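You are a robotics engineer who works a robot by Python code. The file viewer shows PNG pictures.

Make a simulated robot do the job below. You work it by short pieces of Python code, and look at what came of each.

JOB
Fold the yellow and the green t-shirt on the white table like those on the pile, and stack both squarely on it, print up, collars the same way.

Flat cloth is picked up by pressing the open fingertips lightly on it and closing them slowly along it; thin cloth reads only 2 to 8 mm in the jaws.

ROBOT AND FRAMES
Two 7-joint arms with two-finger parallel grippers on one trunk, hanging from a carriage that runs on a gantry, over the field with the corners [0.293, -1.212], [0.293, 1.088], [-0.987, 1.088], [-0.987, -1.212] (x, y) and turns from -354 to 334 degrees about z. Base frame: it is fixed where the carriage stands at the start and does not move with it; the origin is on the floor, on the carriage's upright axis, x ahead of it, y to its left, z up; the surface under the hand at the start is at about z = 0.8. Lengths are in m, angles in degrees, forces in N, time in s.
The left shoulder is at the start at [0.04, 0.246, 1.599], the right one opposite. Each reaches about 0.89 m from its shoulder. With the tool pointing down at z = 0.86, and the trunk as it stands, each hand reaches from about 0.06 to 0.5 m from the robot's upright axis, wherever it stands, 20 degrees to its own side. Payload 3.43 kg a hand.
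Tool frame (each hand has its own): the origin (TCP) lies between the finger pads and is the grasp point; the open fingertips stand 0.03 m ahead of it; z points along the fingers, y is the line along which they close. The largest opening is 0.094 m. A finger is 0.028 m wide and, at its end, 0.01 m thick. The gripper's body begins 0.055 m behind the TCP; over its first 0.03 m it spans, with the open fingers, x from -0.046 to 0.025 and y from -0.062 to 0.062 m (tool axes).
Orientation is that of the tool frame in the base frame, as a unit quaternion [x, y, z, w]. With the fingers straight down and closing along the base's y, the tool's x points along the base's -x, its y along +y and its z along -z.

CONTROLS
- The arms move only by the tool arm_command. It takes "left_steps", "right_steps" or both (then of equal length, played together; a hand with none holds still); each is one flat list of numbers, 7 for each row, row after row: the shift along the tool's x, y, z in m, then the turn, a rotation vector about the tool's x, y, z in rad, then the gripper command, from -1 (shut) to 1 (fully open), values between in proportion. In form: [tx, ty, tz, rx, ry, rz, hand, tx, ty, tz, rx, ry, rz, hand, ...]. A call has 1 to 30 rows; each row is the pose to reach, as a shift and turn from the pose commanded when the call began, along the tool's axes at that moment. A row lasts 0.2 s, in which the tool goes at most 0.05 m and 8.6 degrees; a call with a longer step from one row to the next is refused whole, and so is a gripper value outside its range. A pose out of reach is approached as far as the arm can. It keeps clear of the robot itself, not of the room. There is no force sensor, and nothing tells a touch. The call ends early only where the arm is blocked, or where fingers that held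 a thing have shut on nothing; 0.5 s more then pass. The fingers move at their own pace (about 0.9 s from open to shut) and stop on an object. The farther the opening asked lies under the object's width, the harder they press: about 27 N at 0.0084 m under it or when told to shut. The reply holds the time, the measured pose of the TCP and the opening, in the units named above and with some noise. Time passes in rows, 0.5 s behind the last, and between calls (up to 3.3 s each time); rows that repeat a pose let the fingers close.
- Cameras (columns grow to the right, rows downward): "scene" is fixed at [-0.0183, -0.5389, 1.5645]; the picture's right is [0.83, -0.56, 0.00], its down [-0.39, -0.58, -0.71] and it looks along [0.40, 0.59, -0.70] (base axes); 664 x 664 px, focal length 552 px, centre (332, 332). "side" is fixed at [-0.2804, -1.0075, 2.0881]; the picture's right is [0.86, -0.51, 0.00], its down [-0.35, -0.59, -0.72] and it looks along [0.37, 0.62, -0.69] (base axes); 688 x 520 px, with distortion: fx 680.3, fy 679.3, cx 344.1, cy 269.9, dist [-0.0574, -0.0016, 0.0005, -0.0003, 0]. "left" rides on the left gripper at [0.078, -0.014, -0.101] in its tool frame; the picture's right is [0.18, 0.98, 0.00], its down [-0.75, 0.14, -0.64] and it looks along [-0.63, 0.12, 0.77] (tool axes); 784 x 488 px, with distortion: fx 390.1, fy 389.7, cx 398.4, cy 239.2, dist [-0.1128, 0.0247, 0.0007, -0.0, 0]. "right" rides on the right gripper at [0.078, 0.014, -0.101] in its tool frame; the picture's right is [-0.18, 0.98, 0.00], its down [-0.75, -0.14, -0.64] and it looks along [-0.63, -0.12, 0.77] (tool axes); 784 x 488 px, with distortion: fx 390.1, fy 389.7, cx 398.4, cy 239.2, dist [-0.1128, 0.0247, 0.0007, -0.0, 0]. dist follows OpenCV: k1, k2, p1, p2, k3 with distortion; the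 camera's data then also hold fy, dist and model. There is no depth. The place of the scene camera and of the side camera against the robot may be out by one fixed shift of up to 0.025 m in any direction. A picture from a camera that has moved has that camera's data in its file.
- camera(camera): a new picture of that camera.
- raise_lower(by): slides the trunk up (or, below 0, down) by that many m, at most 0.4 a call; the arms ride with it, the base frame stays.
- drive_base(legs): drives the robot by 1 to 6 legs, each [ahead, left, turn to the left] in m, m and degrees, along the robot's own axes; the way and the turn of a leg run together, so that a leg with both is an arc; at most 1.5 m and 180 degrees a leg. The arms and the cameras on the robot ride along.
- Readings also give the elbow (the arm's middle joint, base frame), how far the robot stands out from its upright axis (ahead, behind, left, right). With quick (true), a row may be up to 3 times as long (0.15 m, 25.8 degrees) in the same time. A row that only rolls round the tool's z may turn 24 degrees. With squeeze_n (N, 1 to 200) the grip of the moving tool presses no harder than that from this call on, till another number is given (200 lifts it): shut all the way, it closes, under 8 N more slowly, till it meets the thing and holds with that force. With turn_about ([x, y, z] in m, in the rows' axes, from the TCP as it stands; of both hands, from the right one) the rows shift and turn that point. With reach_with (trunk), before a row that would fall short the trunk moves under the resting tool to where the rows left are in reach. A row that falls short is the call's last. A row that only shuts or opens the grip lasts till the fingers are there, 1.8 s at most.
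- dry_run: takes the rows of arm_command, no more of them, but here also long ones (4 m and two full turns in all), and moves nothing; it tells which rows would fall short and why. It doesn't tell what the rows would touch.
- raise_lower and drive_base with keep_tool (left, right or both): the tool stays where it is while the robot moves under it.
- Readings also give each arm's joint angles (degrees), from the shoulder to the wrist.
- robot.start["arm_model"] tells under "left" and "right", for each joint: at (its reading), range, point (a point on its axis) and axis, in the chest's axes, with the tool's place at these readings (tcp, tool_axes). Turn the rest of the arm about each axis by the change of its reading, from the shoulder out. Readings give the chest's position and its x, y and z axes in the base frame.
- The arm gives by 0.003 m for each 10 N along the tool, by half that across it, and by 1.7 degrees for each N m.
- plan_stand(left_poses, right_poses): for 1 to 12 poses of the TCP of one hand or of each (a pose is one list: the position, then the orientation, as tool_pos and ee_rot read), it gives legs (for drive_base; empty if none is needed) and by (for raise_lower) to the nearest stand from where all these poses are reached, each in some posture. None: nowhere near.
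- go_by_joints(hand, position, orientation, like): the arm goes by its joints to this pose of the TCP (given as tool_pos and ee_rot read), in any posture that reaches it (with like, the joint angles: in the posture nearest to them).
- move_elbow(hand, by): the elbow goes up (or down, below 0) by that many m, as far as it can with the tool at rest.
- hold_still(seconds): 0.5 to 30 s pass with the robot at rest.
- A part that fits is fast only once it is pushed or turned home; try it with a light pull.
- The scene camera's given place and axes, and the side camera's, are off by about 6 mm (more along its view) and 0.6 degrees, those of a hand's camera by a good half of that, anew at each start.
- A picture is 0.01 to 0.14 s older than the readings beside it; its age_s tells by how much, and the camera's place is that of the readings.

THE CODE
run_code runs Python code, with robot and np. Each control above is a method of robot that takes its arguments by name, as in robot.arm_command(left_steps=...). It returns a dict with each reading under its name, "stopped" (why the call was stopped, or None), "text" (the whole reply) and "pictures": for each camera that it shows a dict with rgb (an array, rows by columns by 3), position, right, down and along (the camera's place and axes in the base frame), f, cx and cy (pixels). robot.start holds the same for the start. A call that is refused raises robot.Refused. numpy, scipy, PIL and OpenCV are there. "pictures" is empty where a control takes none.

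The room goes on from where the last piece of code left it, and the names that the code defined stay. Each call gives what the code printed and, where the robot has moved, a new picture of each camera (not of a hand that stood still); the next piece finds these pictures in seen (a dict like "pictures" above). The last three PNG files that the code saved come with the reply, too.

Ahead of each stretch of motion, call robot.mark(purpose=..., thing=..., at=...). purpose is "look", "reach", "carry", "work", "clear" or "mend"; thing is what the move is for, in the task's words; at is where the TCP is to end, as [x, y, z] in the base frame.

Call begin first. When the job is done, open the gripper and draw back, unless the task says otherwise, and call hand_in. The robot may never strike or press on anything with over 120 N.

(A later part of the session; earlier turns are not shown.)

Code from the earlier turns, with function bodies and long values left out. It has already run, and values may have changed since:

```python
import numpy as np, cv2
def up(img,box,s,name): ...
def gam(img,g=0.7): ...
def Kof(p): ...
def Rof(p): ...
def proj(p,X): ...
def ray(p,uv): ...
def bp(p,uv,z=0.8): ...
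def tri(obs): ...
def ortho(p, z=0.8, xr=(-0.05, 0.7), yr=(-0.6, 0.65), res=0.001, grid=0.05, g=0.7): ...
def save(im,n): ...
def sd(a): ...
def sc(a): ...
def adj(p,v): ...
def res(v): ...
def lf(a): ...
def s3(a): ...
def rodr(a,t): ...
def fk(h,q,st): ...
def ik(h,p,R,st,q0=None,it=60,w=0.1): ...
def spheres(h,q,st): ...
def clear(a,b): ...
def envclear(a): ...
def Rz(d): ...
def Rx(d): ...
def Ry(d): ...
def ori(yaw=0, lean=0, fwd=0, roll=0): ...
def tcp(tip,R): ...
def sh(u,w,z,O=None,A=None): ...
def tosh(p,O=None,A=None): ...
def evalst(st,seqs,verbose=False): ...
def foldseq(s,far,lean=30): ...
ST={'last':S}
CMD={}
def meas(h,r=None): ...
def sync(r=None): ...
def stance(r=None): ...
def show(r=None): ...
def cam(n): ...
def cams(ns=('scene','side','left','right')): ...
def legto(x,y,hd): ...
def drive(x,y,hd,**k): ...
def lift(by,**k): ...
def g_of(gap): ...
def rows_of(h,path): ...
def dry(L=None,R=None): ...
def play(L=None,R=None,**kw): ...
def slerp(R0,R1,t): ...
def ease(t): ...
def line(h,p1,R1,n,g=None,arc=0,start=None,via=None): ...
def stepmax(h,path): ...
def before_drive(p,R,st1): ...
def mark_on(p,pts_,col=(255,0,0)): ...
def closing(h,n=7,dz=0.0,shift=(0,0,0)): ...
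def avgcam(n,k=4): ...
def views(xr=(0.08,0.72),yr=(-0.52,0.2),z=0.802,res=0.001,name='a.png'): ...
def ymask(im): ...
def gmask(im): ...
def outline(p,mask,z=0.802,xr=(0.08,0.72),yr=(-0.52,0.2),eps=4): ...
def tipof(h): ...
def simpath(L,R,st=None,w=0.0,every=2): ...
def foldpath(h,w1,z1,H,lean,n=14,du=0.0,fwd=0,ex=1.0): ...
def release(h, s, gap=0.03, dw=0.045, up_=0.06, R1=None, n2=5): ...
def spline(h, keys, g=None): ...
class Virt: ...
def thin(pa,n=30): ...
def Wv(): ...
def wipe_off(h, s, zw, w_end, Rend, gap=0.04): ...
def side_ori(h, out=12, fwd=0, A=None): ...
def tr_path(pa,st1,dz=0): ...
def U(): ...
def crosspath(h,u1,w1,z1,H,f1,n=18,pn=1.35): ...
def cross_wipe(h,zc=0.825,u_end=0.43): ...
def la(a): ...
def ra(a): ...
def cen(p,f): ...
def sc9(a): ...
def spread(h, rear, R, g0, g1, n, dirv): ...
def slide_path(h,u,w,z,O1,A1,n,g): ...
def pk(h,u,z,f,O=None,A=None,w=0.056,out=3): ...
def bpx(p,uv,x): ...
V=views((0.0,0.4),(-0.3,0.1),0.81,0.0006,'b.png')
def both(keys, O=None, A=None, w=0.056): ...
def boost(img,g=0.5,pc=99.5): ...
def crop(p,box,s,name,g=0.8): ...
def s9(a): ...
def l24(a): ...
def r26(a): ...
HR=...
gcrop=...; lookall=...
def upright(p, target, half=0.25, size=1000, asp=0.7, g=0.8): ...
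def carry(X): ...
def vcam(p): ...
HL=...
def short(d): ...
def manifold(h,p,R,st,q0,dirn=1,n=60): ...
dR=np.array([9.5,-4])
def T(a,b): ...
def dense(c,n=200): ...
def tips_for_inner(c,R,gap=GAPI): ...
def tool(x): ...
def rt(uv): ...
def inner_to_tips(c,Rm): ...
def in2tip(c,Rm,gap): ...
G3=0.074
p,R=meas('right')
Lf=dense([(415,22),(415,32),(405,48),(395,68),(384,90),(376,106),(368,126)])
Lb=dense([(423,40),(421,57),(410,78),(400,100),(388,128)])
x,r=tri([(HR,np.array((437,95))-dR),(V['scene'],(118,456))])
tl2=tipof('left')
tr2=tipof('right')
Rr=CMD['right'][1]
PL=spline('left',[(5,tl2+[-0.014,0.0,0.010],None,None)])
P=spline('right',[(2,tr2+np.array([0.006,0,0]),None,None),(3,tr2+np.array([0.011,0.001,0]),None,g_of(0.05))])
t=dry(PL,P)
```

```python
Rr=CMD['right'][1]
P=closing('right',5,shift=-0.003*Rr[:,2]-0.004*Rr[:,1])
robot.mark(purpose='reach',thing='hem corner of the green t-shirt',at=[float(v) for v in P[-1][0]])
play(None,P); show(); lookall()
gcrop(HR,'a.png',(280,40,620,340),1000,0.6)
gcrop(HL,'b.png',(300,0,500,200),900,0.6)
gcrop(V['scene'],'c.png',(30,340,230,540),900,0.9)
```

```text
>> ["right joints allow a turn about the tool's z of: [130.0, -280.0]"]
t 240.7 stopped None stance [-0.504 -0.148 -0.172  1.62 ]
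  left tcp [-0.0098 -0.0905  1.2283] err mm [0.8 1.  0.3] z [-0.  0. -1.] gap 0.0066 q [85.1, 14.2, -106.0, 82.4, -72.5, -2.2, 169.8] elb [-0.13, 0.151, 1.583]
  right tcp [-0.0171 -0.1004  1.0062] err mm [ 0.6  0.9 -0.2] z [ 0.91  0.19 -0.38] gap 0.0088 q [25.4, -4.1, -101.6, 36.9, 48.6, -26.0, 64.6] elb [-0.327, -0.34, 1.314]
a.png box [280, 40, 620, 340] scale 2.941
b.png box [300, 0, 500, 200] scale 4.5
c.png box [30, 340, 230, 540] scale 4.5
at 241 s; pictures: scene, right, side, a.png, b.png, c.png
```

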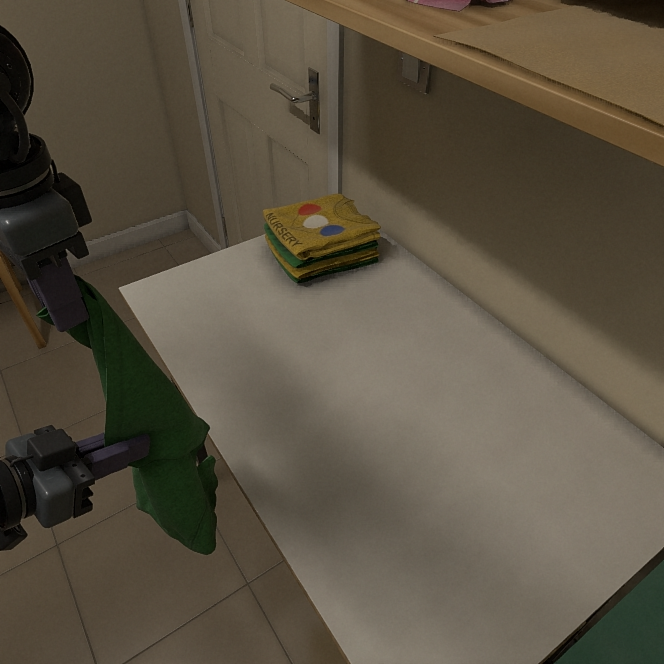

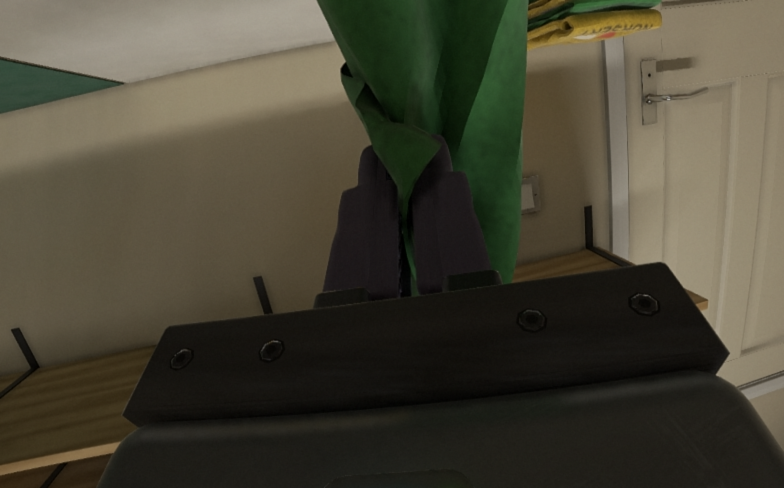

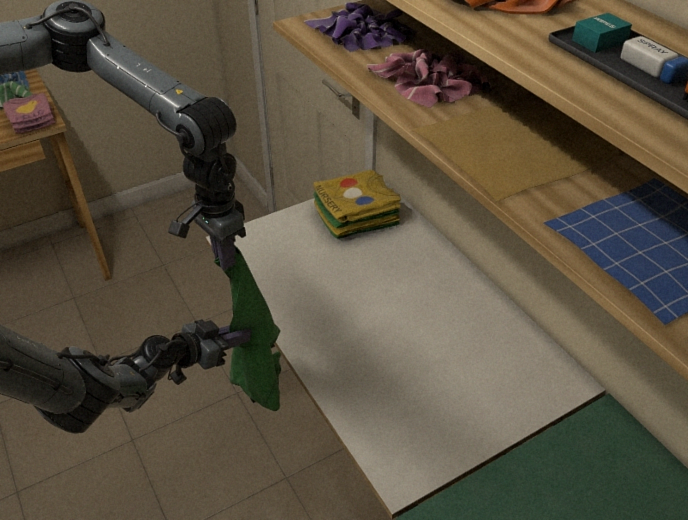

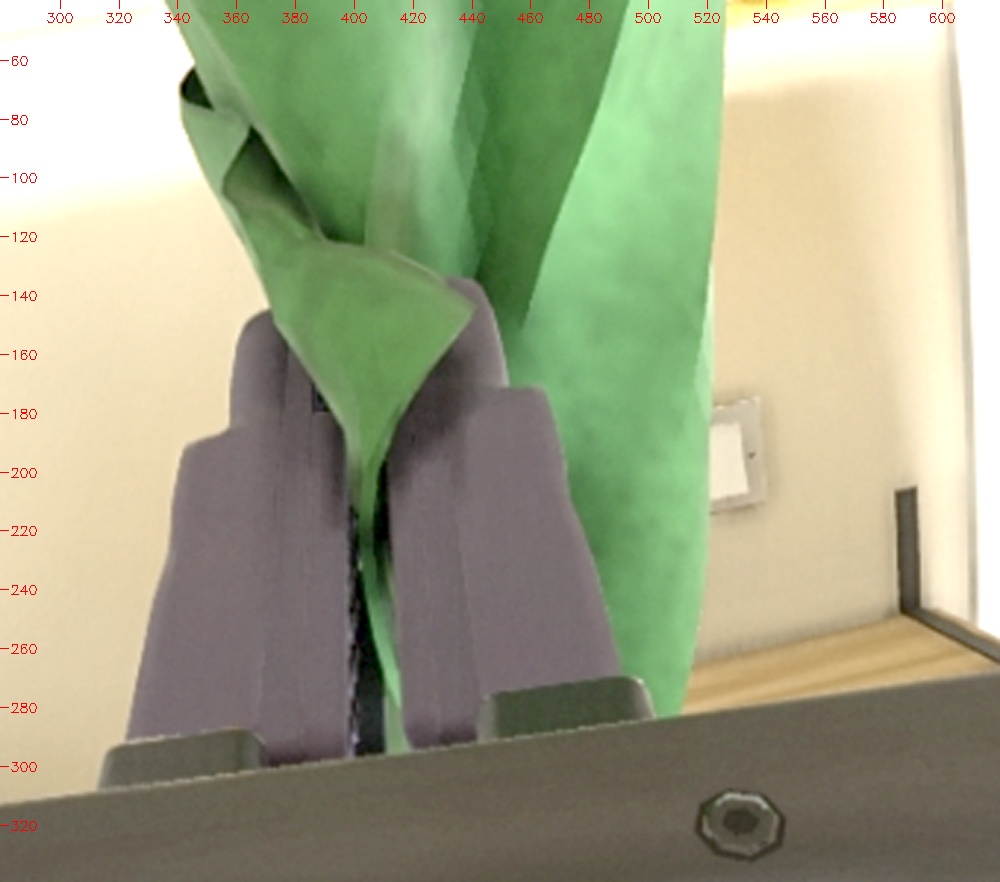

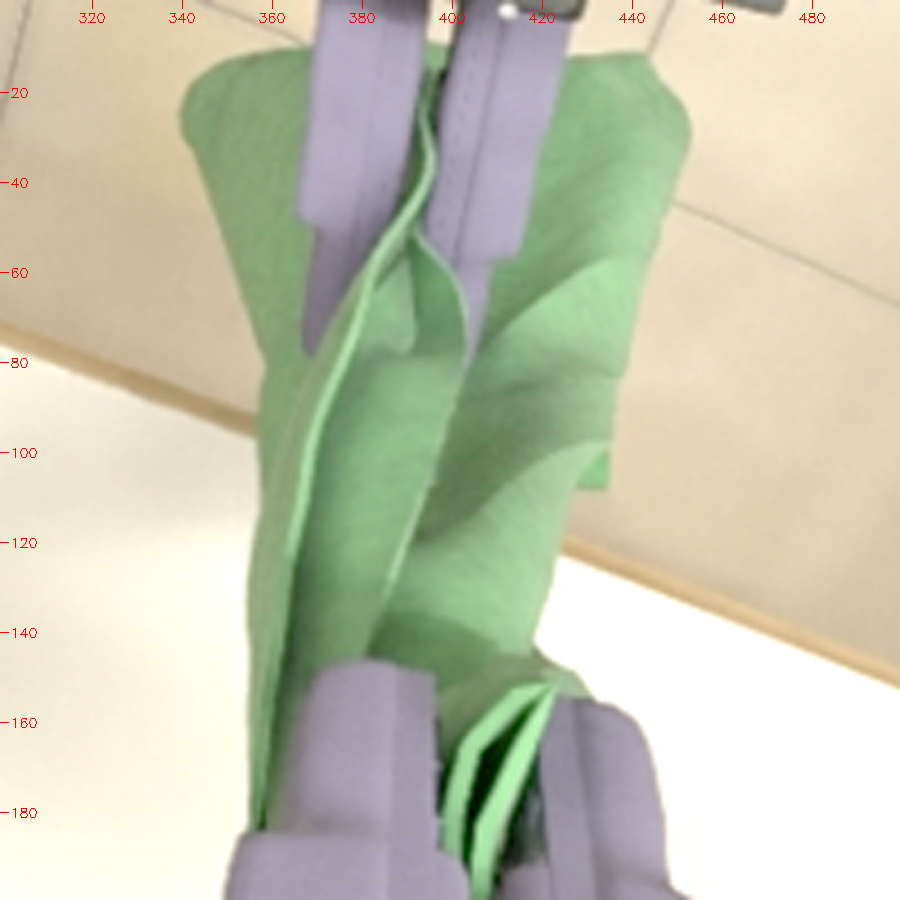

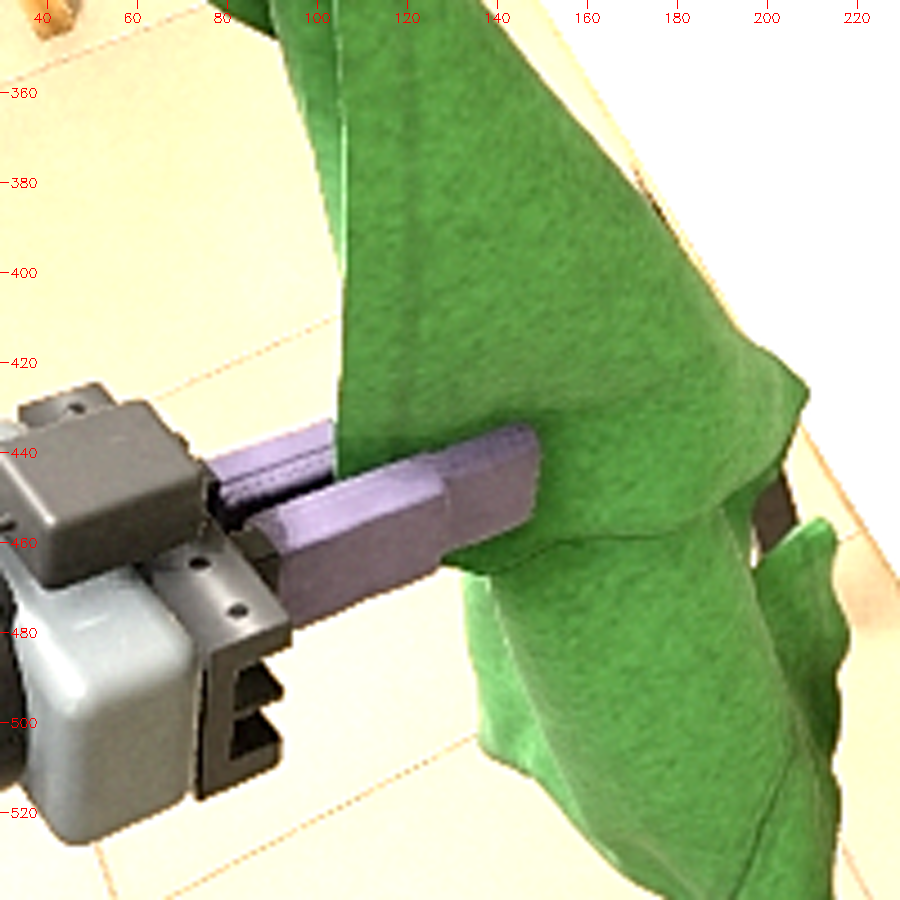

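```python
tl=tipof('left'); tr=tipof('right'); print(tl,tr,np.linalg.norm(tl-tr))
RL0=CMD['left'][1]; RR0=CMD['right'][1]
def spreadpath(mid1,D1,n,out=2,fwd=0):
    m0=(tl+tr)/2; d0=tl-tr; D0=np.linalg.norm(d0); d0=d0/D0; d1=np.array([0,1.,0])
    om=np.arccos(d0@d1); L=[];Rr=[]
    RL1=side_ori('left',out,fwd,0); RR1=side_ori('right',out,fwd,0)
    for i in range(1,n+1):
        t=0.5*(i/n)+0.5*ease(i/n)
        d=(np.sin((1-t)*om)*d0+np.sin(t*om)*d1)/np.sin(om); m=m0+(np.array(mid1)-m0)*t; D=D0+(D1-D0)*t**2-0.02*np.sin(np.pi*t)
        a=slerp(RL0,RL1,t); b=slerp(RR0,RR1,t)
        L.append((tcp(m+d*D/2,a),a,-1)); Rr.append((tcp(m-d*D/2,b),b,-1))
    return L,Rr
for mid in [(-0.04,-0.15,1.15),(-0.04,-0.15,1.10),(0,-0.15,1.15)]:
    PL,P=spreadpath(mid,0.215,20)
    print(mid,stepmax('left',PL),stepmax('right',P),dry(PL,P))
```

```text
[-0.01062315 -0.09146674  1.198     ] [ 0.00955581 -0.09555342  0.99512382] 0.20391820906654437
(-0.04, -0.15, 1.15) (np.float64(0.005), np.float64(5.8)) (np.float64(0.013), np.float64(5.6)) every row is in reach
(-0.04, -0.15, 1.1) (np.float64(0.007), np.float64(5.8)) (np.float64(0.012), np.float64(5.6)) every row is in reach
(0, -0.15, 1.15) (np.float64(0.004), np.float64(5.8)) (np.float64(0.014), np.float64(5.6)) every row is in reach
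at 241 s; pictures: scene, side
```

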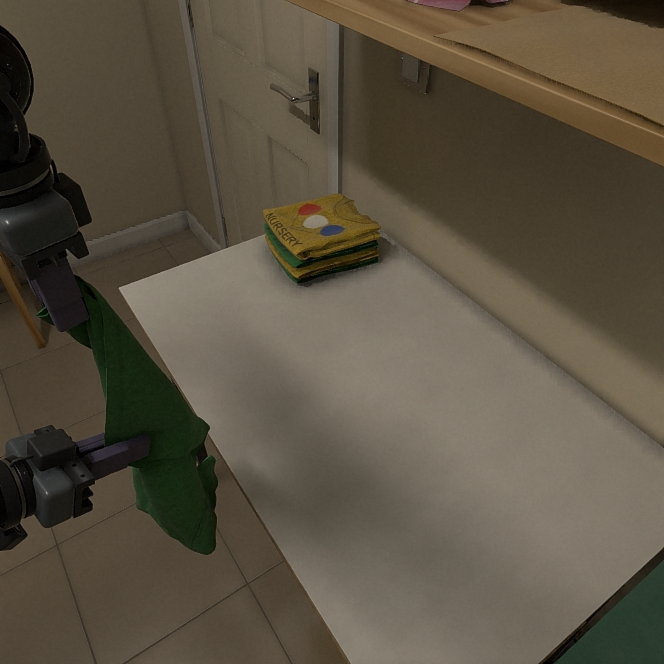

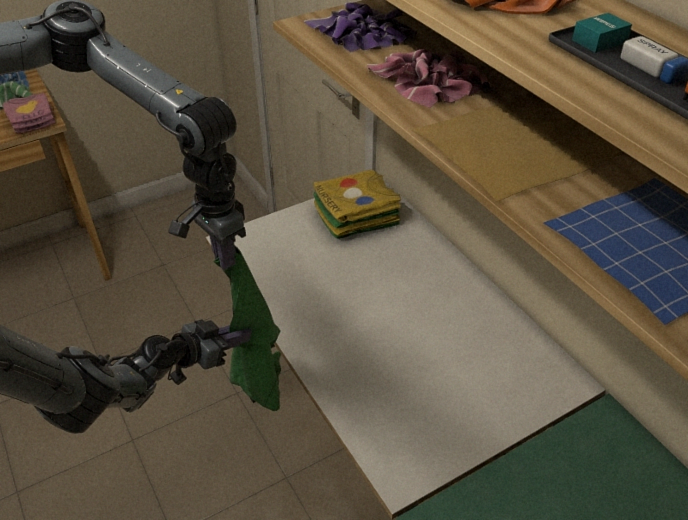

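```python
PL,P=spreadpath((-0.04,-0.15,1.11),0.203,18)
simpath(PL,P,every=3)
t=dry(PL,P); print(t,stepmax('left',PL),stepmax('right',P))
```

```text
1  l q[83, 16, -103, 83, -74, -5, 164] e0.000 elb[-0.13, 0.16, 1.57] env0.313 r q[26, 2, -98, 47, 46, -26, 57] e0.000 elb[-0.32, -0.38, 1.31] env0.486 clr 0.143
4  l q[83, 18, -104, 86, -73, -6, 149] e0.000 elb[-0.14, 0.17, 1.57] env0.318 r q[27, 17, -90, 69, 30, -29, 44] e0.000 elb[-0.31, -0.46, 1.32] env0.463 clr 0.124
7  l q[83, 20, -106, 88, -70, -6, 131] e0.000 elb[-0.14, 0.18, 1.57] env0.320 r q[30, 27, -82, 83, 6, -34, 40] e0.000 elb[-0.31, -0.52, 1.35] env0.430 clr 0.111
10  l q[82, 21, -108, 88, -67, -7, 111] e0.000 elb[-0.14, 0.19, 1.57] env0.321 r q[34, 31, -73, 89, -25, -38, 42] e0.000 elb[-0.29, -0.54, 1.37] env0.397 clr 0.109
13  l q[80, 22, -109, 88, -66, -8, 91] e0.000 elb[-0.15, 0.2, 1.55] env0.327 r q[41, 30, -69, 87, -54, -38, 46] e0.000 elb[-0.26, -0.54, 1.39] env0.369 clr 0.102
16  l q[77, 22, -108, 86, -64, -10, 73] e0.000 elb[-0.15, 0.2, 1.54] env0.334 r q[52, 26, -76, 83, -71, -31, 51] e0.000 elb[-0.21, -0.52, 1.43] env0.336 clr 0.106
18  l q[75, 22, -107, 85, -64, -11, 62] e0.000 elb[-0.15, 0.19, 1.53] env0.334 r q[63, 24, -89, 82, -75, -21, 54] e0.000 elb[-0.18, -0.5, 1.48] env0.324 clr 0.111
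every row is in reach (np.float64(0.007), np.float64(6.4)) (np.float64(0.013), np.float64(6.3))
at 241 s; pictures: scene, side
```

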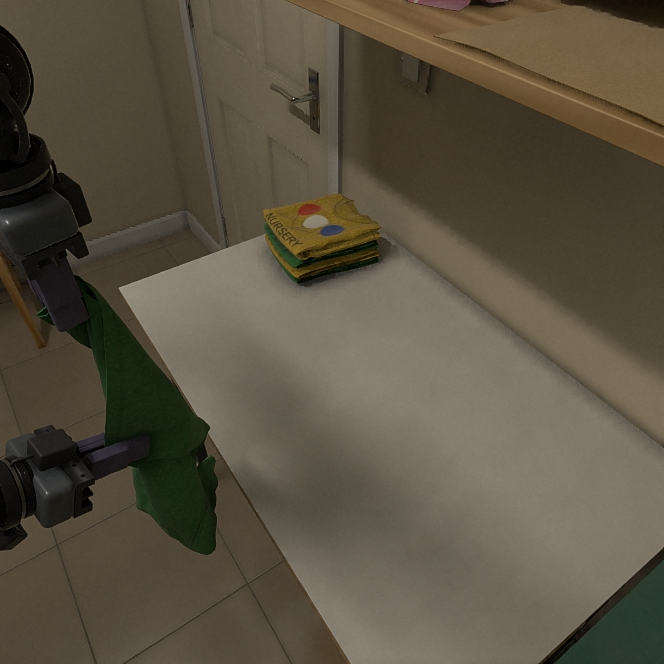

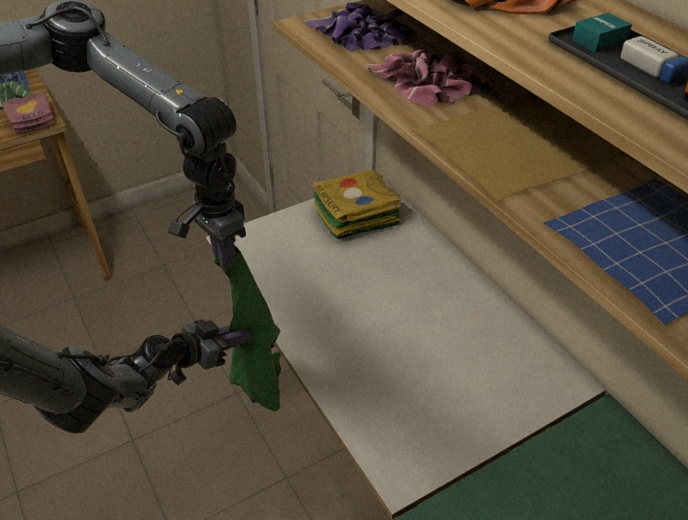

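```python
robot.mark(purpose='work',thing='green t-shirt: spread it by its hem',at=[float(v) for v in P[-1][0]])
play(PL,P); show(); lookall()
a=upright(V['scene'],(-0.04,-0.15,0.93),0.3); b=upright(V['side'],(-0.04,-0.15,0.93),0.3)
save(np.hstack([a['rgb'],b['rgb']]).astype(np.uint8),'ss.png')
```

```text
>> ["left joints allow a turn about the tool's z of: [250.0, -120.0]", "right joints allow a turn about the tool's z of: [120.0, -250.0]"]
t 245.3 stopped None stance [-0.504 -0.148 -0.172  1.62 ]
  left tcp [-0.0398 -0.0463  1.1407] err mm [0.2 1.2 0.7] z [ 0.   -0.04 -1.  ] gap 0.0066 q [85.3, 17.4, -124.1, 87.4, -52.4, -2.4, 70.4] elb [-0.135, 0.174, 1.575]
  right tcp [-0.0392 -0.2523  1.1399] err mm [ 0.8  0.2 -0.1] z [-0.    0.04 -1.  ] gap 0.0084 q [68.4, 23.2, -96.8, 82.9, -70.1, -16.4, 57.1] elb [-0.166, -0.5, 1.497]
at 247 s; pictures: scene, right, left, side, ss.png
```

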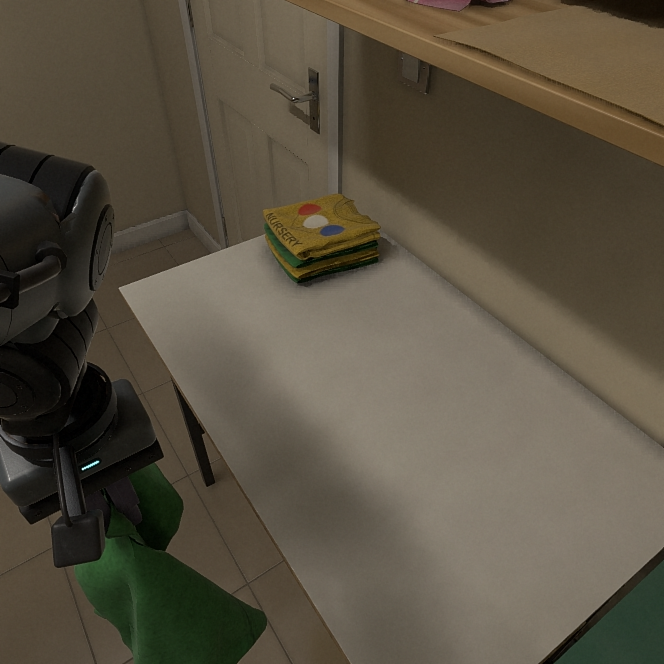

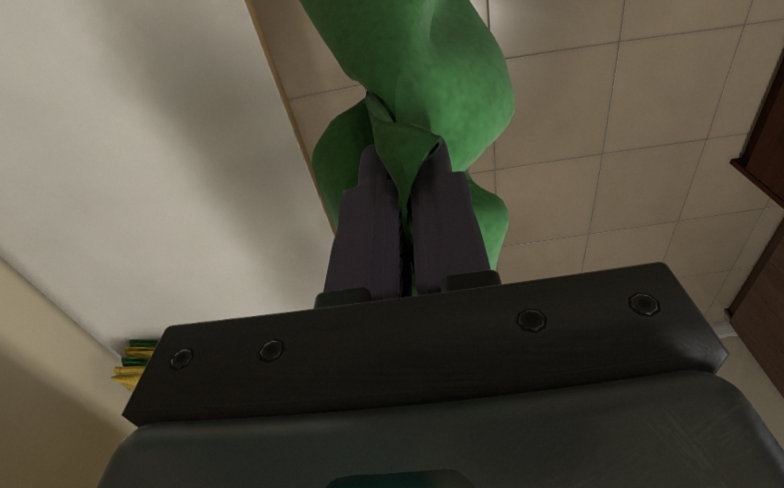

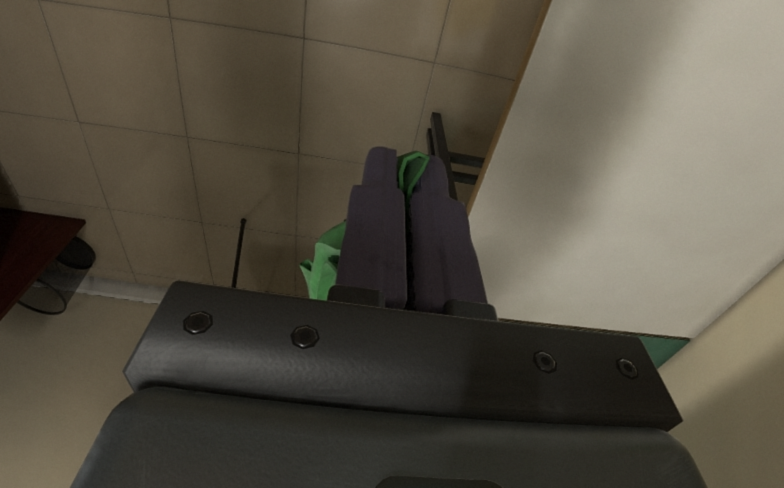

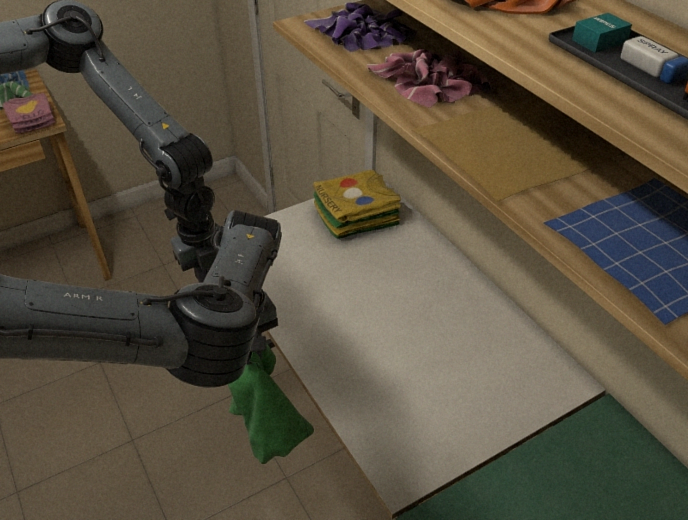

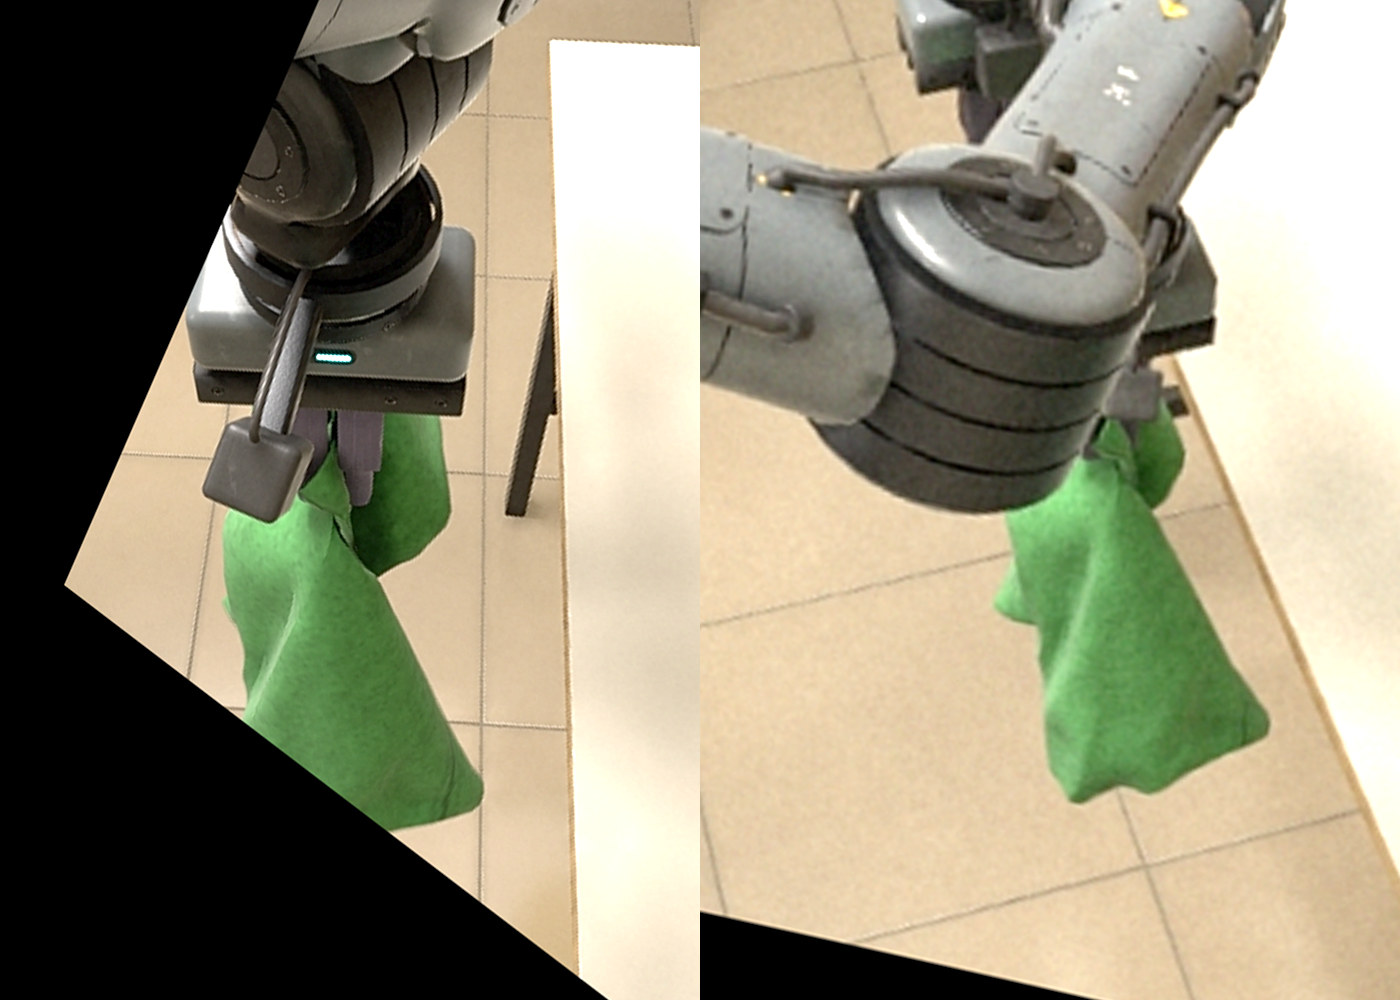

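```python
gcrop(HR,'a.png',(290,20,530,280),1000,0.6)
gcrop(V['scene'],'c.png',(50,450,230,630),900,0.9)
gcrop(HL,'b.png',(280,120,480,320),800,0.6)
```

```text
a.png box [290, 20, 530, 280] scale 3.846
c.png box [50, 450, 230, 630] scale 5.0
b.png box [280, 120, 480, 320] scale 4.0
at 247 s; pictures: a.png, c.png, b.png
```

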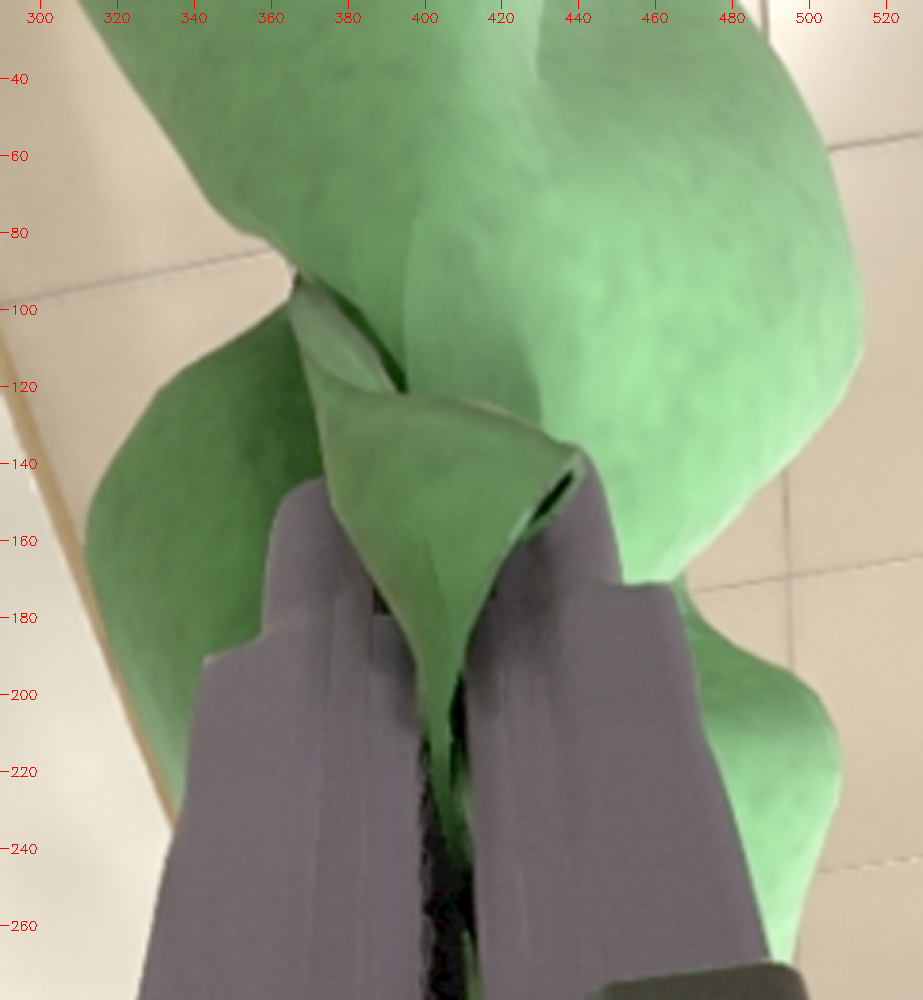

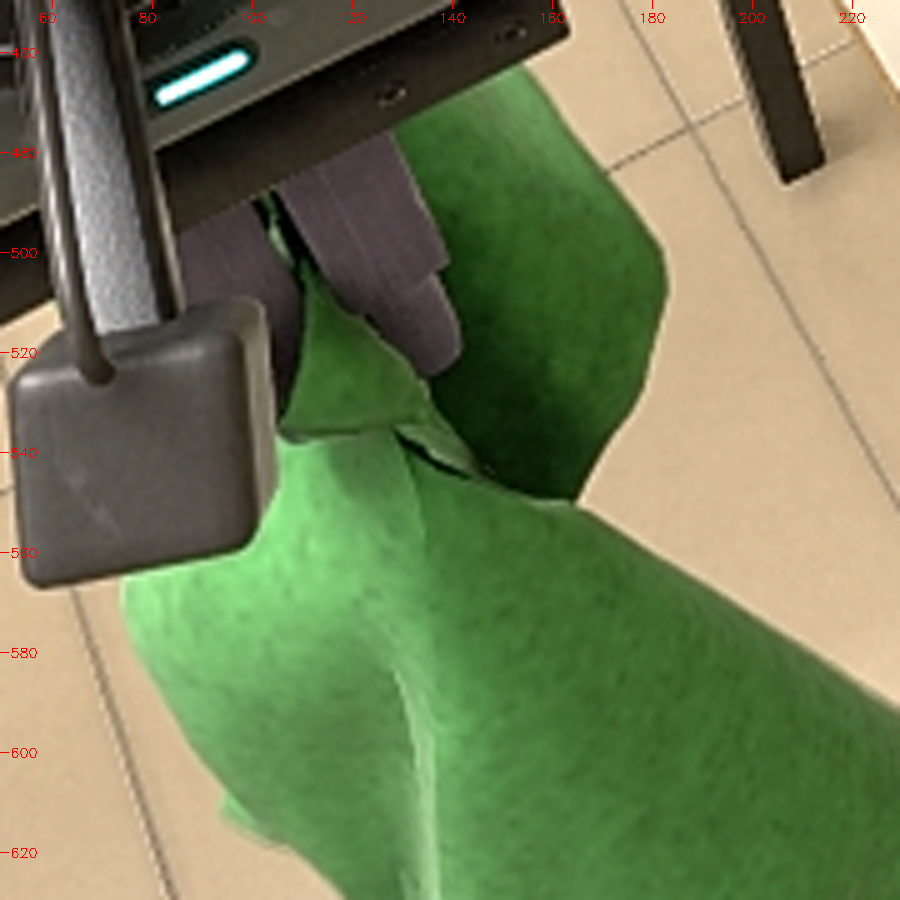

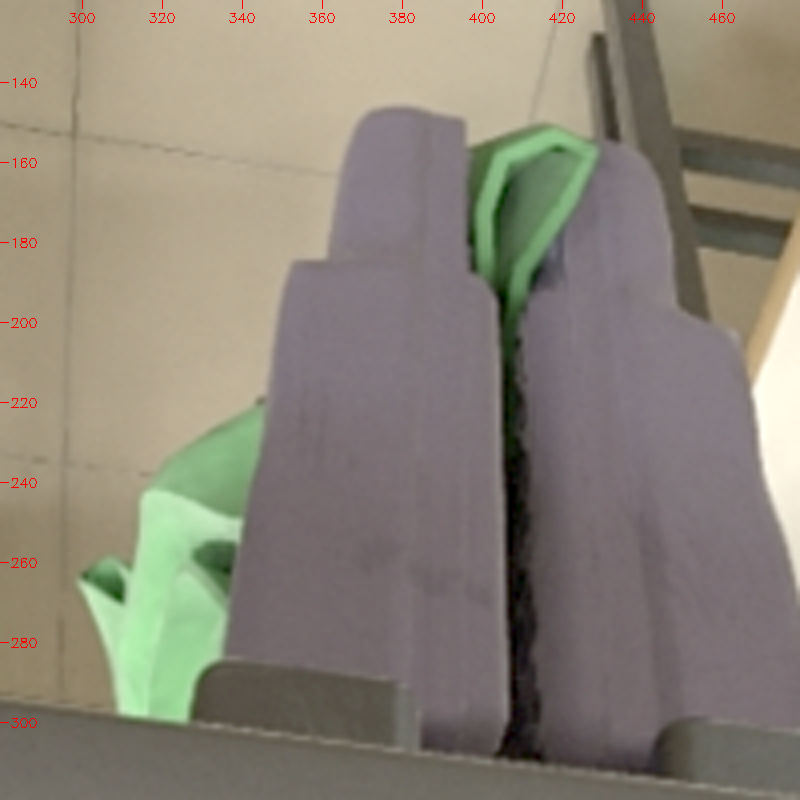

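```python
tl=tipof('left'); tr=tipof('right'); print(tl,tr)
P=spline('right',[(3,tr+[0,0,0.012],None,None),(4,tr+[0,-0.008,0.06],None,None),(6,tr+[0,-0.034,0.095],None,None)])
t=dry(None,P); print(t)
if 'every row' in t:
    robot.mark(purpose='mend',thing='green t-shirt: free a pleat caught beside the hem',at=[float(v) for v in P[-1][0]])
    play(None,P,squeeze_n=3); show(); lookall()
    a=upright(V['scene'],(-0.04,-0.15,0.97),0.3); b=upright(V['side'],(-0.04,-0.15,0.97),0.3)
    save(np.hstack([a['rgb'],b['rgb']]).astype(np.uint8),'ss.png')
    save(boost(HL['rgb'],0.7),'b.png')
```

```text
[-0.04   -0.0485  1.11  ] [-0.04   -0.2515  1.11  ]
every row is in reach
  >> ["right joints allow a turn about the tool's z of: [110.0, -250.0]"]
t 249.8 stopped None stance [-0.504 -0.148 -0.172  1.621]
  left tcp [-0.0398 -0.0472  1.1406] err mm [0.2 0.3 0.6] z [ 0.   -0.04 -1.  ] gap 0.0066 q [85.1, 17.2, -124.1, 87.2, -52.3, -2.5, 70.5] elb [-0.135, 0.173, 1.575]
  right tcp [-0.0399 -0.2858  1.2345] err mm [ 0.1  0.7 -0.5] z [-0.    0.04 -1.  ] gap 0.008 q [84.3, 30.4, -103.8, 97.5, -72.0, -6.1, 66.2] elb [-0.16, -0.541, 1.583]
at 251 s; pictures: scene, right, side, ss.png, b.png
```

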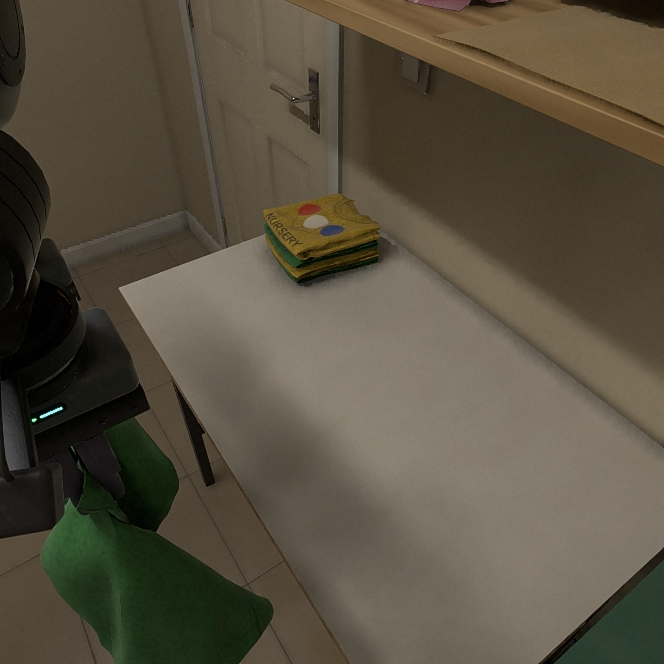

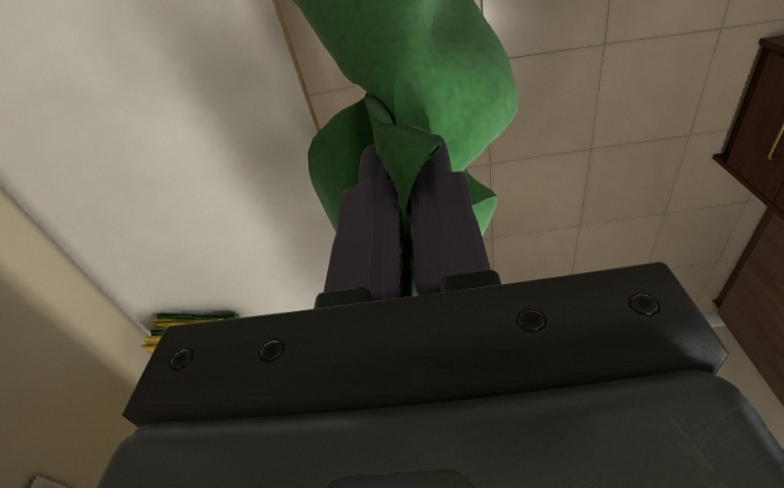

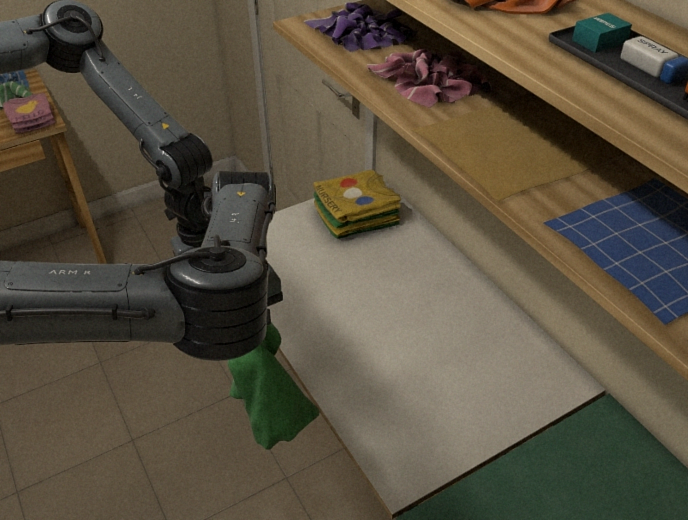

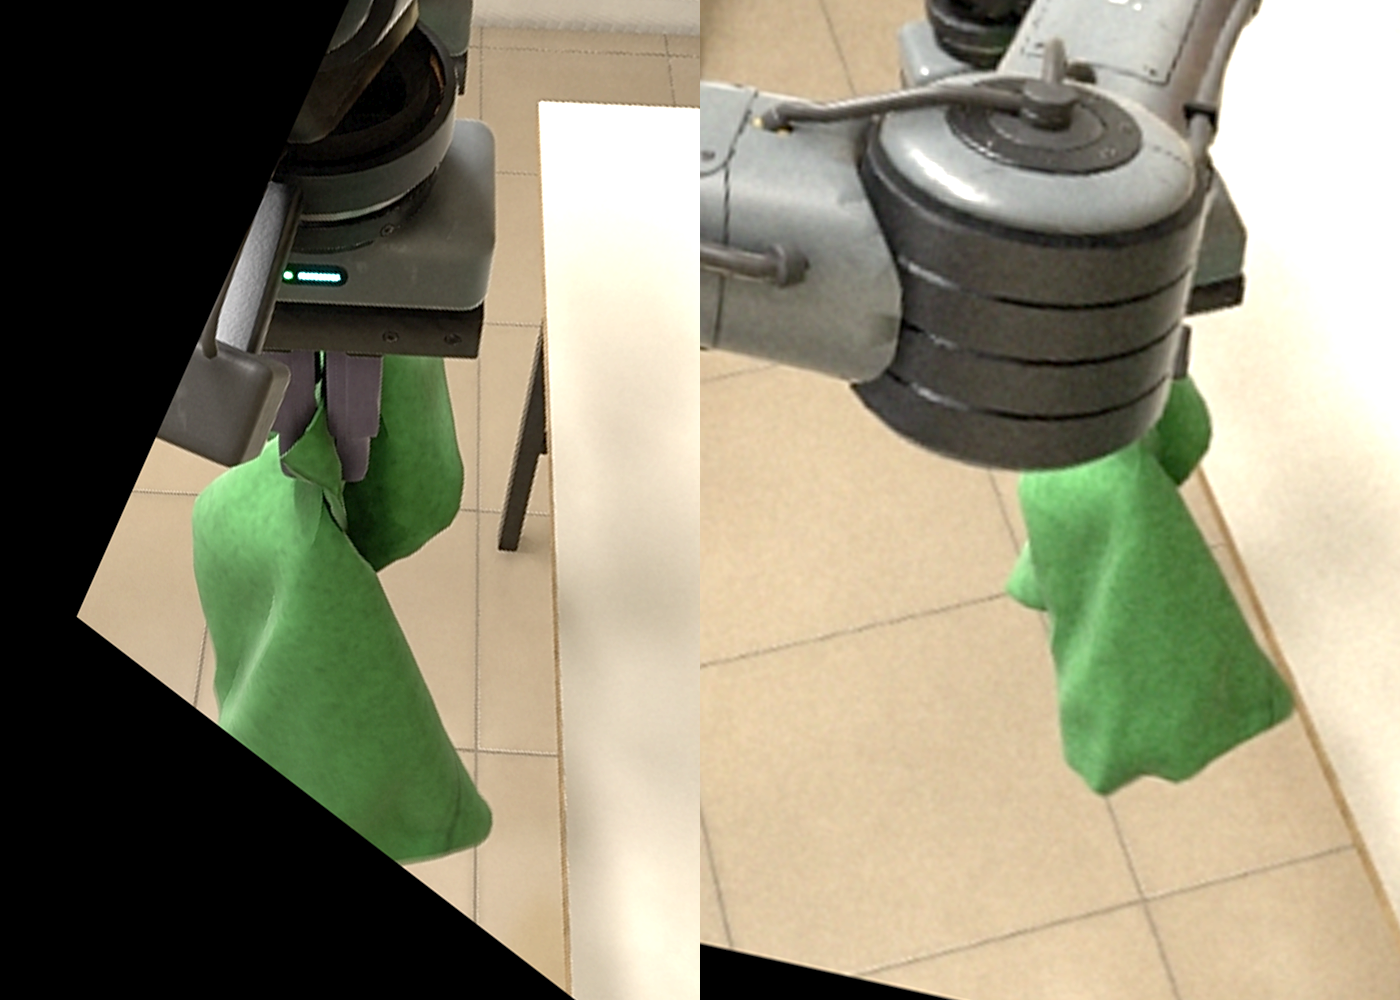

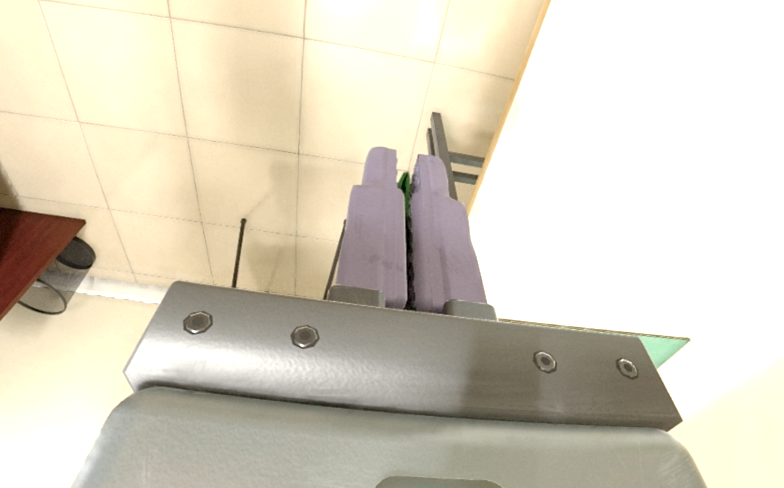

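```python
tr=tipof('right')
P=spline('right',[(4,tr+[0,0,0.001],None,None),(4,tr+[0,-0.003,0.012],None,None)])
robot.mark(purpose='mend',thing='green t-shirt: free a pleat caught beside the hem',at=[float(v) for v in P[-1][0]])
play(None,P,squeeze_n=1); show(); lookall()
print(ST['last']['text'])
gcrop(HL,'b.png',(320,120,480,280),700,0.5)
```

```text
>> ["right joints allow a turn about the tool's z of: [100.0, -250.0]"]
t 253.4 stopped None stance [-0.504 -0.148 -0.172  1.622]
  left tcp [-0.0395 -0.0472  1.142 ] err mm [0.5 0.3 2. ] z [ 0.   -0.04 -1.  ] gap 0.0066 q [85.2, 17.2, -124.1, 87.2, -52.3, -2.5, 70.5] elb [-0.135, 0.173, 1.576]
  right tcp [-0.0396 -0.2885  1.2476] err mm [0.4 1.  0.6] z [-0.    0.04 -1.  ] gap 0.0073 q [87.1, 30.8, -105.5, 98.9, -71.5, -4.1, 67.3] elb [-0.16, -0.543, 1.598]
clock: 253.4
left_tool_pos: [-0.0395, -0.0472, 1.142]
left_ee_rot: [0.707, 0.707, -0.011, 0.014]
left_finger_gap: 0.0066
left_joint angles: [85.2, 17.2, -124.1, 87.2, -52.3, -2.5, 70.5]
left_elbow: [-0.135, 0.173, 1.576]
right_tool_pos: [-0.0396, -0.2885, 1.2476]
right_ee_rot: [0.708, -0.706, -0.015, -0.014]
right_finger_gap: 0.0073
right_joint angles: [87.1, 30.8, -105.5, 98.9, -71.5, -4.1, 67.3]
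right_elbow: [-0.16, -0.543, 1.598]
right joints allow a turn about the tool's z of: [100.0, -250.0]
trunk travel left (down, up): [-0.773, 0.008]
robot x, y, heading: [-0.5042, -0.1486, -0.3]
stands out: [0.53, 0.09, 0.4, 0.47]
chest position: [-0.5045, -0.1479, 1.6215]
chest axes: [[1.0, -0.003, -0.0001], [0.003, 1.0, 0.0001], [0.0001, -0.0001, 1.0]]
b.png box [320, 120, 480, 280] scale 4.375
at 255 s; pictures: scene, right, side, b.png
```

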